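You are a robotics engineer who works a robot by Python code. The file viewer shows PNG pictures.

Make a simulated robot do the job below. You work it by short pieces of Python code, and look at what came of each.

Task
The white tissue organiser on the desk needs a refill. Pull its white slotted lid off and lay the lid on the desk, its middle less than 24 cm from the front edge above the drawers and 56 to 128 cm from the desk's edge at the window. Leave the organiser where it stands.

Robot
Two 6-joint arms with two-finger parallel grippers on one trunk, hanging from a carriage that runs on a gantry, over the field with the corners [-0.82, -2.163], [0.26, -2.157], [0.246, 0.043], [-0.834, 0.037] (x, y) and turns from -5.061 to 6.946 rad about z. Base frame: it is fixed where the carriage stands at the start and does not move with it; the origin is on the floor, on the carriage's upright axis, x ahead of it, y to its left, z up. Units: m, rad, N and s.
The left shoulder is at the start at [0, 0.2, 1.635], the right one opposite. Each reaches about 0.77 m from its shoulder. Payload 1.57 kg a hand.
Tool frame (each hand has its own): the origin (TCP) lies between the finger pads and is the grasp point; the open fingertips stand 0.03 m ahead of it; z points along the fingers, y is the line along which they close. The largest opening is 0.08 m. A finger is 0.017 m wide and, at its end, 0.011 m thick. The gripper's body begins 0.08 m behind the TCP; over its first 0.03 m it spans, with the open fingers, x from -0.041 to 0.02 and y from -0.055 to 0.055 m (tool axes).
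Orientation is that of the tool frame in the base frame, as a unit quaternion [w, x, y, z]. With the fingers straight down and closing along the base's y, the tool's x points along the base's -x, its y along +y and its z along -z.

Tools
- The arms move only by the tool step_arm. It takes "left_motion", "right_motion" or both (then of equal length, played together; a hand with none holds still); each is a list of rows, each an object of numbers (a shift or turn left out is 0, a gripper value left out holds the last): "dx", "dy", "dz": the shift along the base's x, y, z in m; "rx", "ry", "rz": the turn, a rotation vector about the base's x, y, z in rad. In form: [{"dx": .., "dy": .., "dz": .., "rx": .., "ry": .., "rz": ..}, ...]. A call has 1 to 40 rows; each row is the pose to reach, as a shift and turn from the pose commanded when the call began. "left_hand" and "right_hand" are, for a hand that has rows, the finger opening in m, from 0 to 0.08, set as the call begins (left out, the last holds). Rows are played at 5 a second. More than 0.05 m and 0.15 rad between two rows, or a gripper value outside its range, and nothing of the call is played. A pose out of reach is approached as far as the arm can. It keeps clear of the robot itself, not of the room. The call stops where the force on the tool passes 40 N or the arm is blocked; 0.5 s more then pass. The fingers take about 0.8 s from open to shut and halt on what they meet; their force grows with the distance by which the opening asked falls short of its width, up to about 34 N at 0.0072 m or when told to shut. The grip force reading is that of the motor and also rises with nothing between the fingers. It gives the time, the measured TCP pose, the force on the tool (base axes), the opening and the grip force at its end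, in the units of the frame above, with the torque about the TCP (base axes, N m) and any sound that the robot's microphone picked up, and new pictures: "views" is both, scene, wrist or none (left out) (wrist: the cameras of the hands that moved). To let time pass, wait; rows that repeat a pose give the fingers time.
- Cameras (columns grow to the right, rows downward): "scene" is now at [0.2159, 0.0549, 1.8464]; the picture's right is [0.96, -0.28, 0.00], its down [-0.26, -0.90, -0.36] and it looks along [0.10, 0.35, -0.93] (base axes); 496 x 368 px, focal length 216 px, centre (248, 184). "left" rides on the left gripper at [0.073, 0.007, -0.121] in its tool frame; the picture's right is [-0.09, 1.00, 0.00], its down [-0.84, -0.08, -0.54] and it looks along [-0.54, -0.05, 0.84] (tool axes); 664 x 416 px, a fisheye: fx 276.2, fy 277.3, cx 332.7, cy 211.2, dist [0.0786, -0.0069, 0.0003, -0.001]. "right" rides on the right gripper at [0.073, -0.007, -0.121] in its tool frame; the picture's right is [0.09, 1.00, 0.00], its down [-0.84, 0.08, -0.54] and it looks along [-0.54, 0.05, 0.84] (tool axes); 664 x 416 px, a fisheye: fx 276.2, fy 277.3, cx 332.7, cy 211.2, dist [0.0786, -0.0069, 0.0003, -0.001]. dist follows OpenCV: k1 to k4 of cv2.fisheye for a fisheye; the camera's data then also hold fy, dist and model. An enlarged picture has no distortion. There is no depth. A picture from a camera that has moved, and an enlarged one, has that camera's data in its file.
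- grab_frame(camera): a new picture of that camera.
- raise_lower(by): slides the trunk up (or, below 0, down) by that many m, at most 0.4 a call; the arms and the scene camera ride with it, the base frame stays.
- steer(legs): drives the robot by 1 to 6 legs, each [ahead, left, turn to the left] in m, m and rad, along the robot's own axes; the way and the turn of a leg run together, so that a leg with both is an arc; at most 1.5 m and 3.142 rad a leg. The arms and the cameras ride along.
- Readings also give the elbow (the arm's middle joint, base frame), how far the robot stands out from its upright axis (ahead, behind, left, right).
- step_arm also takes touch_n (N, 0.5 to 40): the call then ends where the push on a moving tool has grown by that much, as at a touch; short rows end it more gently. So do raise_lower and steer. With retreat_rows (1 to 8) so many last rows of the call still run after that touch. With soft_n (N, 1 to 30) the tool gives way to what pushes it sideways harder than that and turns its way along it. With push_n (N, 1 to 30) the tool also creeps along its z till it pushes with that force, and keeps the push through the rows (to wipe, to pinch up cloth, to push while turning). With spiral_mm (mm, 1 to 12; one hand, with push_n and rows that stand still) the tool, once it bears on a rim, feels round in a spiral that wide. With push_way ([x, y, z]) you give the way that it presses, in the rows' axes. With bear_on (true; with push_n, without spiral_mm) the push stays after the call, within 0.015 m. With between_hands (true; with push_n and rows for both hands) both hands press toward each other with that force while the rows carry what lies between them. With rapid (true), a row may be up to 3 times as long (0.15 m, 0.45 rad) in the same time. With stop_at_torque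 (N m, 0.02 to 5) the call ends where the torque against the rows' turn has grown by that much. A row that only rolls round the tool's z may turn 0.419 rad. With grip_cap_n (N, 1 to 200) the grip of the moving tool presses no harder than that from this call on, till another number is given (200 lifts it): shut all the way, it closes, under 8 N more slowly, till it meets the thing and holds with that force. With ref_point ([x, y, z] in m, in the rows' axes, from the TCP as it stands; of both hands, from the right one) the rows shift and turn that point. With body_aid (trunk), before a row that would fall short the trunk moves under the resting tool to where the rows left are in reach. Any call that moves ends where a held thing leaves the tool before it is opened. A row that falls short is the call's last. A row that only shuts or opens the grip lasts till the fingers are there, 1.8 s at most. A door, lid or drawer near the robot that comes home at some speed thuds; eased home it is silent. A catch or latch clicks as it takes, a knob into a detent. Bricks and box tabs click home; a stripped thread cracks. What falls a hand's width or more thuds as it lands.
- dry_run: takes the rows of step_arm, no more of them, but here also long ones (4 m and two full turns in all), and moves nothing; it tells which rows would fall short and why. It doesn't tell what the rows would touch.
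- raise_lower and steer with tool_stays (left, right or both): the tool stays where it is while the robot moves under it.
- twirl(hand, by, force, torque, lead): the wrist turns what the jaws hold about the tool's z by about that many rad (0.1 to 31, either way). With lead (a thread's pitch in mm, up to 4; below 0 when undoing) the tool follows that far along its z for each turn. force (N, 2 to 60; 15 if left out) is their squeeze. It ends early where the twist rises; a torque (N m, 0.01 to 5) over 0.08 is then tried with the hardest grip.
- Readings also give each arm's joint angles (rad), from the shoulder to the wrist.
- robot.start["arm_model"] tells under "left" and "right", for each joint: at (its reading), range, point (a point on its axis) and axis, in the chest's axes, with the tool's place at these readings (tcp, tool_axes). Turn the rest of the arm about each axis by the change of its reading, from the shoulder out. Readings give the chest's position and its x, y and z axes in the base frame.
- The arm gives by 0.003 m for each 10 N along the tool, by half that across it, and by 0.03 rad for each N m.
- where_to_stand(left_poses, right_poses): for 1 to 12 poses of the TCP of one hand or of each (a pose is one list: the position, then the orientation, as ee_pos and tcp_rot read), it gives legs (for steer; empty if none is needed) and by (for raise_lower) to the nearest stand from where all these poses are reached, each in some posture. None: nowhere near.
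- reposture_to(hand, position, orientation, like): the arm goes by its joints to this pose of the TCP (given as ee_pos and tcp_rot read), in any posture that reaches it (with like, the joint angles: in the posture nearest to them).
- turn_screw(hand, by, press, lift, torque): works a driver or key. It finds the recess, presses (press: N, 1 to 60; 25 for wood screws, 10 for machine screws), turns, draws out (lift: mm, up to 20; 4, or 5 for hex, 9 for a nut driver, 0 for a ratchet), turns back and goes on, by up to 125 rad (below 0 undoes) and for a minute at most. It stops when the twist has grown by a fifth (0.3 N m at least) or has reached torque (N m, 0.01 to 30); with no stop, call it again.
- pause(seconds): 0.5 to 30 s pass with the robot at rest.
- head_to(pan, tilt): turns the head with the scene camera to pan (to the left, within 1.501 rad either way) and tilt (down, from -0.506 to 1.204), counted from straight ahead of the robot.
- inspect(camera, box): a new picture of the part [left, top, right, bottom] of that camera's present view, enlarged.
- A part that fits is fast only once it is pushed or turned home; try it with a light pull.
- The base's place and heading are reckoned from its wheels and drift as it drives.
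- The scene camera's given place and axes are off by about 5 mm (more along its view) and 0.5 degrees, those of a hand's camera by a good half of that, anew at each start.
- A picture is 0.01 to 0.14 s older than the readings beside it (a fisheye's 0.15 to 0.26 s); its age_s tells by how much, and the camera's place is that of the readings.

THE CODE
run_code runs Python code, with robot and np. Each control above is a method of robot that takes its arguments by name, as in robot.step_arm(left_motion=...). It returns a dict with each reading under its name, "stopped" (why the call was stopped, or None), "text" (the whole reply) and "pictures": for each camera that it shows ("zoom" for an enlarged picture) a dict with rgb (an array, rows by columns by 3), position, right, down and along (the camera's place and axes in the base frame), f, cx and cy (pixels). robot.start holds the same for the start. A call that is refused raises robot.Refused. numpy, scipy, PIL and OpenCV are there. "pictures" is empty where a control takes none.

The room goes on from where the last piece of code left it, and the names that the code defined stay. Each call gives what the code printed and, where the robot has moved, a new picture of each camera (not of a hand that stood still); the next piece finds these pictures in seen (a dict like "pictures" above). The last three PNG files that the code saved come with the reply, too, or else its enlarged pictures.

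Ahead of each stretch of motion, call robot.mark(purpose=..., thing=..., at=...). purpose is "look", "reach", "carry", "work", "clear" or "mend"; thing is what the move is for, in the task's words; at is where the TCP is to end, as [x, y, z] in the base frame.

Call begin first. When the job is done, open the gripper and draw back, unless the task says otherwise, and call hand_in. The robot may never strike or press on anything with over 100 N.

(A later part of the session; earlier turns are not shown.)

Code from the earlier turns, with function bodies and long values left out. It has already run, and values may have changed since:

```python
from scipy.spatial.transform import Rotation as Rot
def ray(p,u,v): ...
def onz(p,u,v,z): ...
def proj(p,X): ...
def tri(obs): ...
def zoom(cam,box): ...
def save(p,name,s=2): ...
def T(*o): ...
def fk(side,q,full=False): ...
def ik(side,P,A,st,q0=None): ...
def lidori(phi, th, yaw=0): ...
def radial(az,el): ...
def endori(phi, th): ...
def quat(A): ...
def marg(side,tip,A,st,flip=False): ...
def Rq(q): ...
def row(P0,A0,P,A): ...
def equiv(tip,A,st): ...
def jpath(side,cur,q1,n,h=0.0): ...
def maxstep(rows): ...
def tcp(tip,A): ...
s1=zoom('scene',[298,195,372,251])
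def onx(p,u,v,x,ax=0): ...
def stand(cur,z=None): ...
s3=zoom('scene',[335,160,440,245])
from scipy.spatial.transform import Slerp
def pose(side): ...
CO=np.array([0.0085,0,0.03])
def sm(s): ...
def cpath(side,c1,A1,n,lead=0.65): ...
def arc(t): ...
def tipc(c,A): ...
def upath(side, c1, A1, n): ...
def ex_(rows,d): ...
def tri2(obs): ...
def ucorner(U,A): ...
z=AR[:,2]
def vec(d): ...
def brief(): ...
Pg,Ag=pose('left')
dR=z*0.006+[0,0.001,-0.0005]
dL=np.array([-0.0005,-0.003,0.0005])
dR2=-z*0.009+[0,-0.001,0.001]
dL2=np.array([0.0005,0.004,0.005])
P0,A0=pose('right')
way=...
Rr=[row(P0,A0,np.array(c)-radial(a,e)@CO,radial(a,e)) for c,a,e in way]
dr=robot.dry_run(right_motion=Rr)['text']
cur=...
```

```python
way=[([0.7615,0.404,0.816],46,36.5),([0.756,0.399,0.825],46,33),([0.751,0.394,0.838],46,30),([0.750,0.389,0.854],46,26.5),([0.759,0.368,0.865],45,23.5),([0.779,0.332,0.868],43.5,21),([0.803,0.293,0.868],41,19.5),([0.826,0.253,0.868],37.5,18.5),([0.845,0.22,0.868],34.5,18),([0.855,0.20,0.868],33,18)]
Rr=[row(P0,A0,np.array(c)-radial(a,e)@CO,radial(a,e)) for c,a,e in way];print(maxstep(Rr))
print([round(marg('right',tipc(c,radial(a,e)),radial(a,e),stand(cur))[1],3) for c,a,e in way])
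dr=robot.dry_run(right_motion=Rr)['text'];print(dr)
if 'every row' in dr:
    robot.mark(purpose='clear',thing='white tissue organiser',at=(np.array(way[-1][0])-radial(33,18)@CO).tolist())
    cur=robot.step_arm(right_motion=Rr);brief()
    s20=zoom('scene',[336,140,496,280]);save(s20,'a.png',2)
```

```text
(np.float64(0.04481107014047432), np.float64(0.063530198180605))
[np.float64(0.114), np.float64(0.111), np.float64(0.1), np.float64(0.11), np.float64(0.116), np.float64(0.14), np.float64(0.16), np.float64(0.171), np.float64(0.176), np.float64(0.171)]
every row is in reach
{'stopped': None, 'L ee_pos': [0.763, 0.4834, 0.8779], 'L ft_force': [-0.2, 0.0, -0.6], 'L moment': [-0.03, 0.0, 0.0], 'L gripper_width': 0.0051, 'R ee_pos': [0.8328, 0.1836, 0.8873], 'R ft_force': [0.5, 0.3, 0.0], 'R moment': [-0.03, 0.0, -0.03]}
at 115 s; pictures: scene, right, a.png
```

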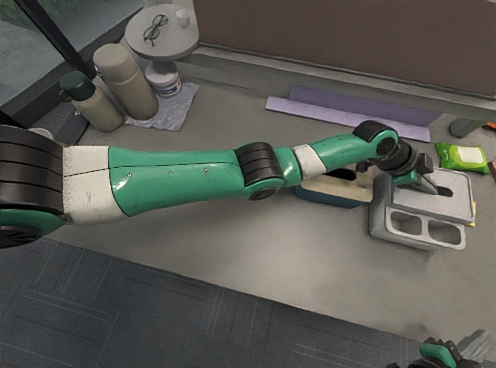

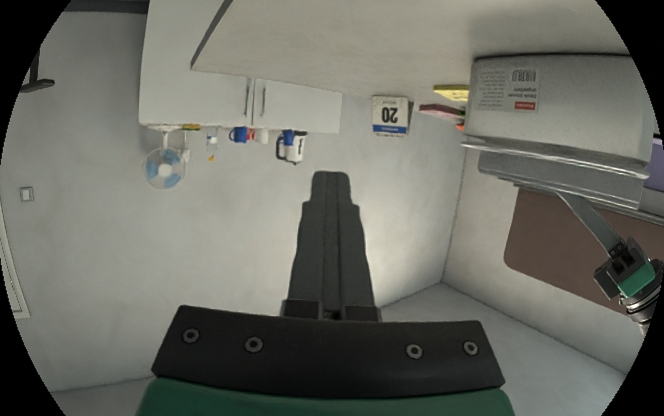

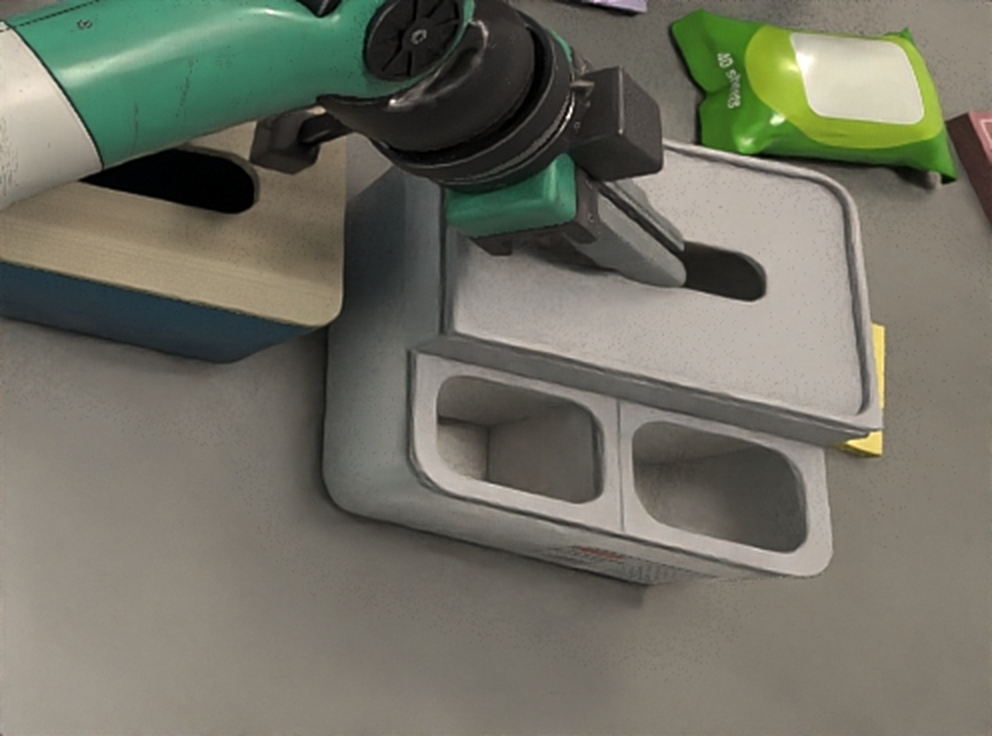

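```python
D=0.19;P0,A0=pose('left');c0=P0+A0@CO+[0,0,D];AP=lidori(57.8,-10.5,0);c1=np.array([0.575,0.305,0.772])
sl=Slerp([0,1],Rot.from_matrix([A0,AP]));n=14;L=[];s_=stand(cur,cur['chest position'][2]+D)
for i in range(1,n+1):
    s=i/n;a=sm(s/0.78);c=c0+(c1-c0)*[a,a,sm(s)];B=sl(a).as_matrix()
    L.append(row(P0+[0,0,D],A0,c-B@CO,B));print(c,np.round(marg('left',tipc(c,B),B,s_),3))
print(maxstep(L));dr=robot.dry_run(left_motion=L+[ex_(L,[0,0,-0.02]),ex_(L,[-0.03,0,0.07])])['text'];print(dr)
```

```text
[0.7789 0.4793 1.0407] [0.018 0.081]
[0.7654 0.4678 1.0296] [0.03  0.029]
[0.7452 0.4505 1.0125] [ 0.048 -0.018]
[0.7203 0.4292 0.9907] [ 0.067 -0.045]
[0.6926 0.4055 0.9652] [ 0.086 -0.045]
[0.664  0.3811 0.9374] [ 0.1   -0.016]
[0.6364 0.3575 0.9084] [0.109 0.038]
[0.6118 0.3365 0.8793] [0.11 0.11]
[0.5921 0.3196 0.8515] [0.104 0.189]
[0.5792 0.3086 0.8261] [0.093 0.264]
[0.575  0.305  0.8042] [0.078 0.327]
[0.575  0.305  0.7871] [0.063 0.372]
[0.575 0.305 0.776] [0.054 0.399]
[0.575 0.305 0.772] [0.05  0.407]
(np.float64(0.046528902927988926), np.float64(0.02532721185893527))
left hand would fall short: row 4, 5, 6 (row 4: joint 5 at its end (1 is at the shoulder); short by 0.041 m and 0.017 rad; another posture of the arm reaches the last pose; with body_aid the robot looks for a place from which the rows are in reach)
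at 118 s; pictures: scene
```

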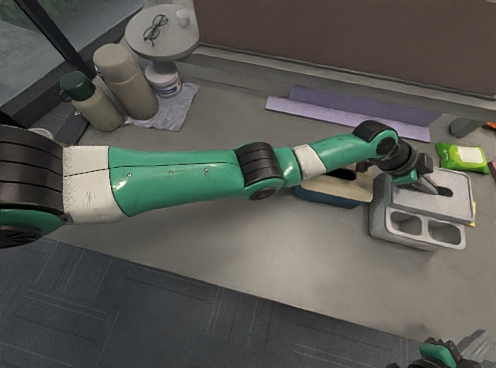

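```python
def clr(c):
    lo=c+[-0.09,-0.125,-0.022];hi=c+[0.092,0.062,0.03];out=[]
    for a,b in (([0.694,0.36,0.7],[0.88,0.55,0.857]),([0.475,0.418,0.7],[0.665,0.555,0.846])):
        out.append(np.linalg.norm(np.maximum(0,np.maximum(np.array(a)-hi,lo-np.array(b)))))
    return min(out)
c1=np.array([0.585,0.298,0.772]);best=[];n=16
for D in (0.17,0.19,0.21):
  c0=P0+A0@CO+[0,0,D];s_=stand(cur,cur['chest position'][2]+D)
  for x0 in (0.1,0.2,0.3):
   for x1 in (0.7,0.8):
    for y1 in (0.6,0.7):
      W=[(c0+(c1-c0)*[sm((s-x0)/(x1-x0)),sm(s/y1),sm(s)],sl(sm((s-0.35)/0.55)).as_matrix()) for s in np.arange(1,n+1)/n]
      m=min(marg('left',tipc(c,B),B,s_)[1] for c,B in W);k=min(clr(c) for c,B in W)
      best.append((min(m/0.05,k/0.03,1)-D-0.01*x0,D,x0,x1,y1,m,k))
b=max(best);print(b);_,D,x0,x1,y1,m,k=b;c0=P0+A0@CO+[0,0,D];n=18
W=[(c0+(c1-c0)*[sm((s-x0)/(x1-x0)),sm(s/y1),sm(s)],sl(sm((s-0.35)/0.55)).as_matrix()) for s in np.arange(1,n+1)/n]
L=[row(P0+[0,0,D],A0,c-B@CO,B) for c,B in W];print(maxstep(L))
dr=robot.dry_run(left_motion=L+[ex_(L,[0,0,-0.02]),ex_(L,[-0.03,0,0.07])])['text'];print(dr)
if 'every row' in dr and k>0.022 and maxstep(L)[0]<0.05:
    robot.mark(purpose='carry',thing='white slotted lid',at=(c1-AP@CO-[0,0,0.012]).tolist())
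    cur=robot.raise_lower(by=D);brief()
    if cur['stopped'] is None and cur['left_ee_pos'][2]>P0[2]+D-0.006 and cur['left_gripper_width']<0.007:
        cur=robot.step_arm(left_motion=L);brief();P,A=pose('left');print(P+A@CO)
        save(zoom('scene',[230,150,440,320]),'a.png',2)
```

```text
(np.float64(0.07084847119361684), 0.21, 0.1, 0.7, 0.7, np.float64(0.02767392704459881), np.float64(0.008455454135808504))
(np.float64(0.041885841572664444), np.float64(0.027849753390208364))
every row is in reach
at 120 s; pictures: scene
```

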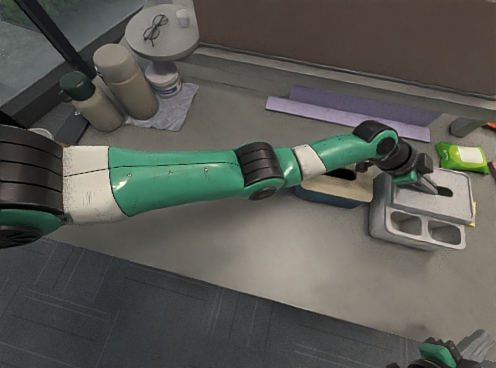

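```python
from scipy.interpolate import CubicSpline
D=0.19;c0=P0+A0@CO+[0,0,D];s_=stand(cur,cur['chest position'][2]+D);c1=np.array([0.565,0.300,0.772])
K=np.array([c0,[0.762,0.425,0.985],[0.705,0.355,0.935],[0.635,0.312,0.897],[0.582,0.300,0.85],c1])
t=np.r_[0,np.cumsum(np.linalg.norm(np.diff(K,axis=0),axis=1))];cs=CubicSpline(t/t[-1],K,bc_type='natural');n=16
W=[(cs(sm(s)),sl(sm((s-0.4)/0.5)).as_matrix()) for s in np.arange(1,n+1)/n]
m=min(marg('left',tipc(c,B),B,s_)[1] for c,B in W);k=min(clr(c) for c,B in W)
L=[row(P0+[0,0,D],A0,c-B@CO,B) for c,B in W];print(m,k,maxstep(L))
dr=robot.dry_run(left_motion=L+[ex_(L,[0,0,-0.02]),ex_(L,[-0.03,0,0.07])])['text'];print(dr)
if 'every row' in dr and k>0.022 and maxstep(L)[0]<0.05:
    robot.mark(purpose='carry',thing='white slotted lid',at=(c1-AP@CO-[0,0,0.012]).tolist())
    cur=robot.raise_lower(by=D);brief()
    if cur['stopped'] is None and cur['left_ee_pos'][2]>P0[2]+D-0.006 and cur['left_gripper_width']<0.007:
        cur=robot.step_arm(left_motion=L);brief();P,A=pose('left');print(P+A@CO)
        save(zoom('scene',[230,150,440,320]),'a.png',2)
```

```text
0.105358151153921 0.007945040579247165 (np.float64(0.0402688418532145), np.float64(0.0344681761951999))
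every row is in reach
at 123 s; pictures: scene
```

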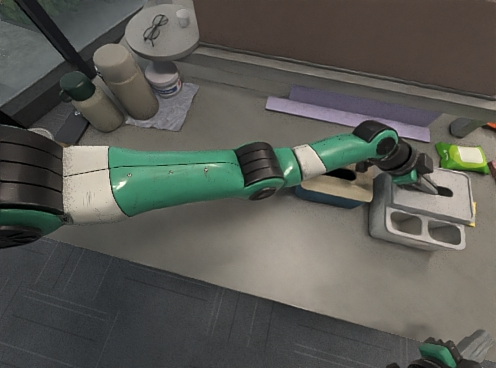

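```python
def clr(c):
    lo=c+[-0.09,-0.125,-0.022];hi=c+[0.092,0.062,0.03];out=[]
    for a,b in (([0.694,0.36,0.7],[0.88,0.43,0.832]),([0.694,0.425,0.7],[0.88,0.55,0.857]),([0.475,0.418,0.7],[0.665,0.555,0.846])):
        out.append(np.linalg.norm(np.maximum(0,np.maximum(np.array(a)-hi,lo-np.array(b)))))
    return min(out)
k=min(clr(c) for c,B in W);print(k)
if k>0.025:
    robot.mark(purpose='carry',thing='white slotted lid',at=(c1-AP@CO-[0,0,0.012]).tolist())
    cur=robot.raise_lower(by=D);brief()
    if cur['stopped'] is None and cur['left_ee_pos'][2]>P0[2]+D-0.006 and cur['left_gripper_width']<0.007:
        cur=robot.step_arm(left_motion=L);brief();P,A=pose('left');print(P+A@CO)
        save(zoom('scene',[230,150,440,320]),'a.png',2)
```

```text
0.014163338137956092
at 123 s; pictures: none, as the robot has not moved
```

```python
K=np.array([c0,[0.762,0.425,0.990],[0.702,0.355,0.945],[0.628,0.312,0.912],[0.574,0.298,0.862],c1])
t=np.r_[0,np.cumsum(np.linalg.norm(np.diff(K,axis=0),axis=1))];cs=CubicSpline(t/t[-1],K,bc_type='natural');n=16
W=[(cs(sm(s)),sl(sm((s-0.4)/0.5)).as_matrix()) for s in np.arange(1,n+1)/n]
m=min(marg('left',tipc(c,B),B,s_)[1] for c,B in W);k=min(clr(c) for c,B in W)
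L=[row(P0+[0,0,D],A0,c-B@CO,B) for c,B in W];print(m,k,maxstep(L))
dr=robot.dry_run(left_motion=L)['text'];print(dr)
if 'every row' in dr and k>0.025:
    robot.mark(purpose='carry',thing='white slotted lid',at=(c1-AP@CO-[0,0,0.012]).tolist())
    cur=robot.raise_lower(by=D);brief()
    if cur['stopped'] is None and cur['left_ee_pos'][2]>P0[2]+D-0.006 and cur['left_gripper_width']<0.007:
        cur=robot.step_arm(left_motion=L);brief();P,A=pose('left');print(P+A@CO)
        save(zoom('scene',[230,150,440,320]),'a.png',2)
```

```text
0.07279337616975756 0.028275319771285282 (np.float64(0.041151929422858925), np.float64(0.0344681761951999))
every row is in reach
{'stopped': None, 'L ee_pos': [0.7633, 0.4817, 1.0666], 'L ft_force': [-0.6, 0.2, 0.2], 'L moment': [0.03, 0.04, -0.03], 'L gripper_width': 0.0051, 'R ee_pos': [0.8329, 0.1828, 1.0753], 'R ft_force': [0.7, -0.5, -0.5], 'R moment': [-0.02, 0.03, 0.04]}
{'stopped': None, 'L ee_pos': [0.5427, 0.3044, 0.7969], 'L ft_force': [-0.9, 0.7, -0.9], 'L moment': [0.0, 0.01, -0.05], 'L gripper_width': 0.0051, 'R ee_pos': [0.8329, 0.1817, 1.0778], 'R ft_force': [-0.8, -0.4, -0.3], 'R moment': [-0.02, 0.01, 0.03]}
[0.5636 0.3002 0.7742]
at 133 s; pictures: scene, right, left, a.png
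```

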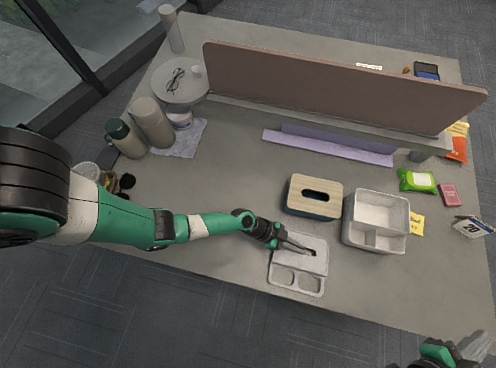

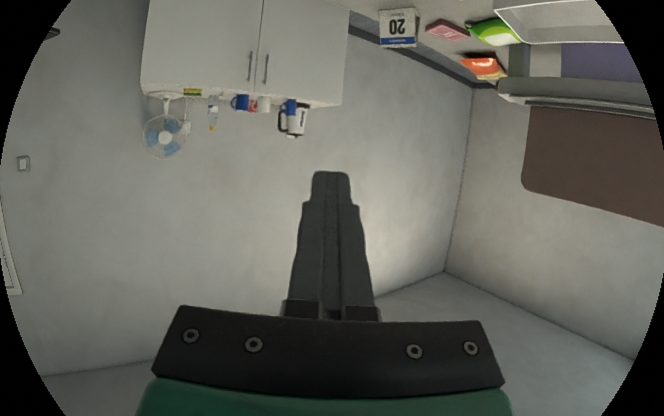

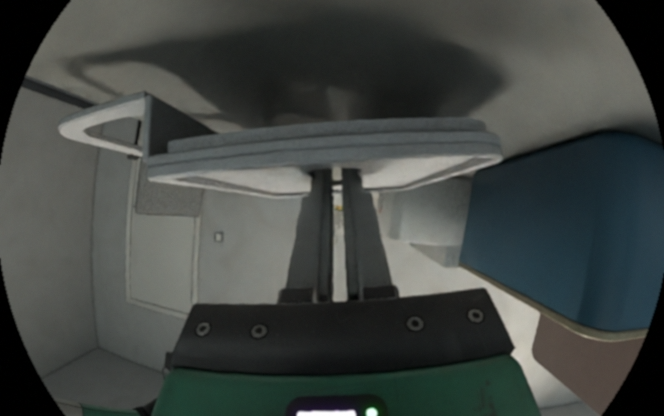

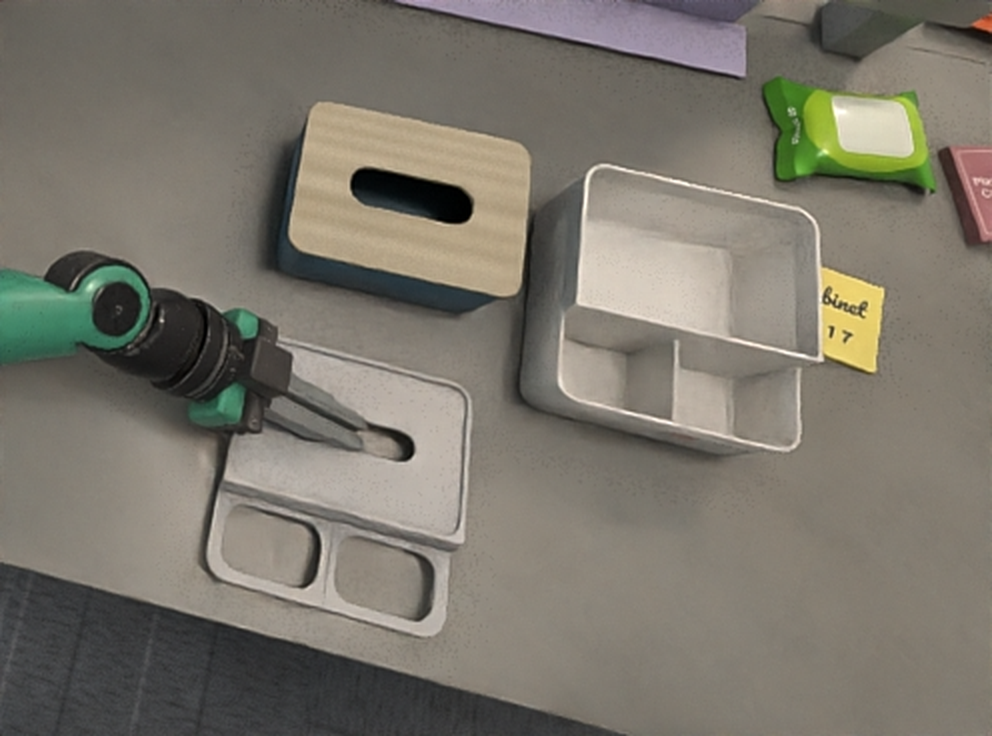

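```python
cur=robot.step_arm(left_motion=[{'dz':-d} for d in (0.005,0.009,0.012,0.014,0.016,0.018)],touch_n=3);brief();P,A=pose('left');print(P+A@CO)
```

```text
{'stopped': "stopped in row 6 (left hand): the force on the tool changed by as much as was asked; the commanded pose now lies on the row's line, as far along as the tool got", 'L ee_pos': [0.5435, 0.3034, 0.7794], 'L ft_force': [-0.2, 0.9, -0.5], 'L moment': [0.0, 0.01, -0.04], 'L gripper_width': 0.0051, 'R ee_pos': [0.8328, 0.1817, 1.0776], 'R ft_force': [0.0, 0.2, -0.1], 'R moment': [-0.04, -0.05, -0.01], 'stopped in row 6 (left hand)': "the force on the tool changed by as much as was asked; the commanded pose now lies on the row's line, as far along as the tool got"}
[0.5644 0.2992 0.7567]
at 137 s; pictures: scene, left
```

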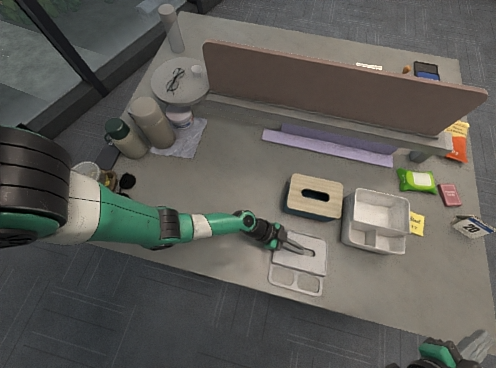

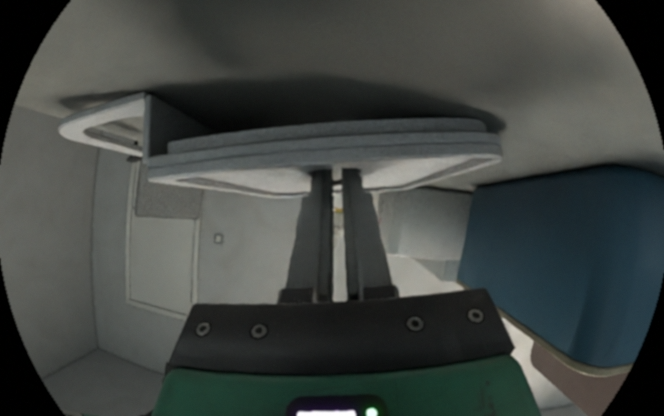

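```python
P,A=pose('left');nrm=np.array([0,0.182,0.983])
robot.mark(purpose='clear',thing='white slotted lid',at=(P+[-0.02,0.005,0.115]).tolist())
cur=robot.step_arm(left_motion=[{'dz':0.0}],left_hand=0.0);brief()
if cur['left_gripper_width']<0.001:
    cur=robot.step_arm(left_motion=[vec(nrm*d+[-0.2*d,0,0]) for d in (0.005,0.013,0.025)]);brief()
```

```text
{'stopped': None, 'L ee_pos': [0.5436, 0.3033, 0.7797], 'L ft_force': [-0.5, -0.1, 0.6], 'L moment': [0.0, -0.04, -0.04], 'L gripper_width': 0.0, 'R ee_pos': [0.8329, 0.1817, 1.0778], 'R ft_force': [-0.2, -0.7, 0.1], 'R moment': [-0.02, 0.0, -0.02]}
{'stopped': None, 'L ee_pos': [0.5404, 0.3088, 0.8041], 'L ft_force': [-0.7, -0.8, -0.6], 'L moment': [-0.02, 0.0, 0.01], 'L gripper_width': 0.0, 'R ee_pos': [0.8329, 0.1817, 1.0778], 'R ft_force': [-0.3, 0.2, -0.3], 'R moment': [-0.01, -0.01, 0.02]}
at 140 s; pictures: scene, left
```

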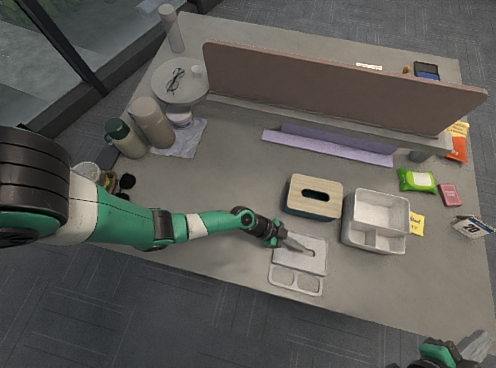

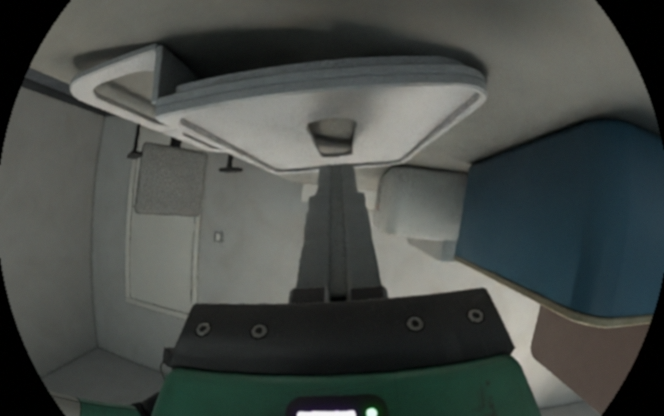

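```python
P0,A0=pose('left');AE=lidori(64,0,10);cE=np.array([0.52,0.32,0.90])
L=cpath('left',cE,AE,6,1.0);dr=robot.dry_run(left_motion=L)['text'];print(dr)
if 'every row' in dr:
    robot.mark(purpose='clear',thing='white slotted lid',at=(cE-AE@CO).tolist())
    cur=robot.step_arm(left_motion=L,right_motion=[{'dz':0.0}]*6,left_hand=0.08,right_hand=0.08);print(cur['text'])
sF=zoom('scene',[250,160,440,320]);save(sF,'a.png',2)
```

```text
every row is in reach
t: 141.4
left_ee_pos: [0.4973, 0.3145, 0.9203]
left_tcp_rot: [0.529, -0.075, 0.844, 0.047]
left_ft_force: [0.4, 0.3, 0.5]
left_moment: [-0.02, 0.01, -0.03]
left_gripper_width: 0.0798
left_gripper_force: 0.1
left_joint angles: [-0.133, -0.328, 0.0, 1.965, 0.386, -0.562, -0.429]
left_elbow: [0.0807, 0.1884, 1.0374]
right_ee_pos: [0.8331, 0.1819, 1.0779]
right_tcp_rot: [0.563, -0.23, 0.776, 0.168]
right_ft_force: [-0.2, 0.5, -0.3]
right_moment: [-0.01, 0.03, -0.02]
right_gripper_width: 0.0795
right_gripper_force: 0.2
right_joint angles: [-0.031, 0.382, 0.0, 1.676, 0.021, -0.801, -0.017]
right_elbow: [0.4632, -0.0556, 1.0638]
left joints allow a turn about the tool's z of: [2.618, -3.316]
right joints allow a turn about the tool's z of: [2.967, -2.967]
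trunk travel left (down, up): [-0.334, 0.302]
robot x, y, heading: [0.243, 0.0421, 0.534]
stands out: [0.614, 0.119, 0.27, 0.265]
chest position: [0.2411, 0.0408, 1.3351]
chest axes: [[0.8621, 0.5068, 0.0], [-0.5068, 0.8621, 0.0], [0.0, 0.0, 1.0]]
head pan, tilt: [1.29, 1.201]
at 141 s; pictures: scene, right, left, a.png
```

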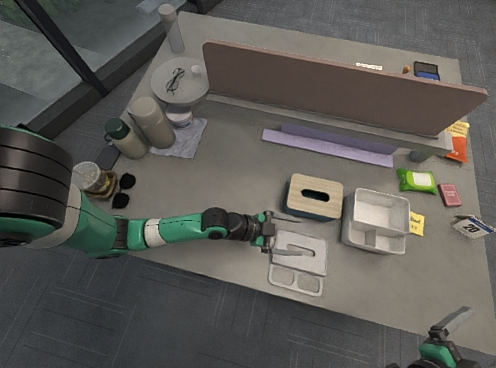

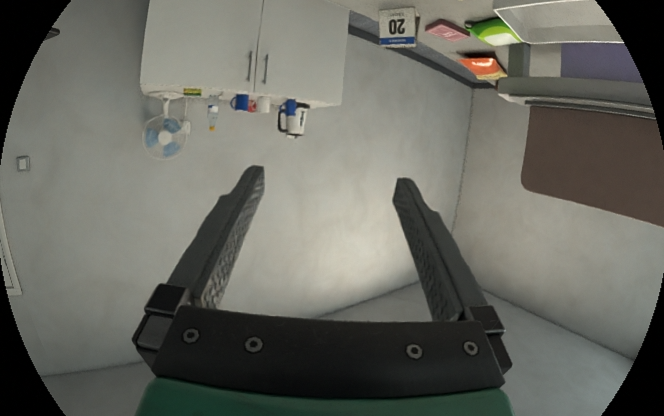

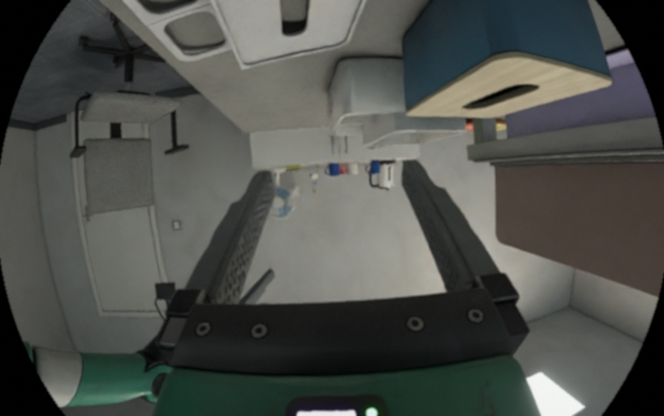

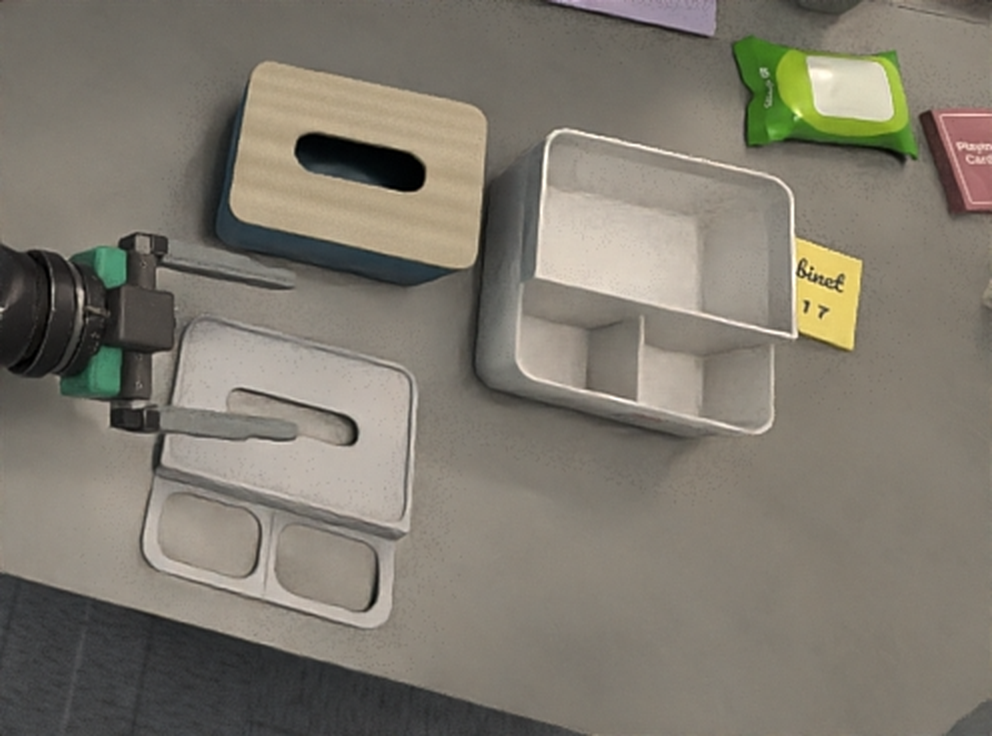

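```python
f=onz(sF,265/2,606/2,0.766);b=onz(sF,300/2,337/2,0.759);mid=(f+b)/2;print('lid',f,b,mid)
e=[onz(sF,u/2,v/2,0.752) for u,v in[(0,572),(300,657),(570,735)]];print('front edge',e)
SF=seen['scene'];w=[onz(SF,u,v,0.752) for u,v in[(143,47),(105,112)]];print('window edge',w)
print('from front',mid[1]-e[1][1],'from window',mid[0]-w[1][0],mid[0]+0.308)
print('organiser divider front now',onz(sF,637/2,407/2,0.831),'start',onz(s1,491/2,631/2,0.835),onz(s3,494/2,600/2,0.835))
print('upper wall ends',onz(sF,533/2,277/2,0.856),onz(sF,797/2,337/2,0.856))
print('blue slot end now',onz(sF,427/2,175/2,0.844),'start',onz(s1,37/2,192/2,0.844),'note',onz(sF,853/2,349/2,0.76),onz(s1,940/2,474/2,0.76))
```

```text
lid [0.5654 0.1665 0.766 ] [0.561  0.3594 0.759 ] [0.5632 0.2629 0.7625]
front edge [array([0.3782, 0.1402, 0.752 ]), array([0.5978, 0.14  , 0.752 ]), array([0.7855, 0.1389, 0.752 ])]
window edge [array([-0.3976,  1.1063,  0.752 ]), array([-0.3893,  0.6763,  0.752 ])]
from front 0.12289765367493971 from window 0.9525164135512789 0.8711866076831303
organiser divider front now [0.7797 0.355  0.831 ] start [0.7815 0.3559 0.835 ] [0.7849 0.3532 0.835 ]
upper wall ends [0.6925 0.4208 0.856 ] [0.8707 0.4236 0.856 ]
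blue slot end now [0.6159 0.4822 0.844 ] start [0.6124 0.4821 0.844 ] note [0.9779 0.4562 0.76  ] [0.9746 0.4554 0.76  ]
at 141 s; pictures: none, as the robot has not moved
```

Request:
hand_in()

```text
Handed in.
```

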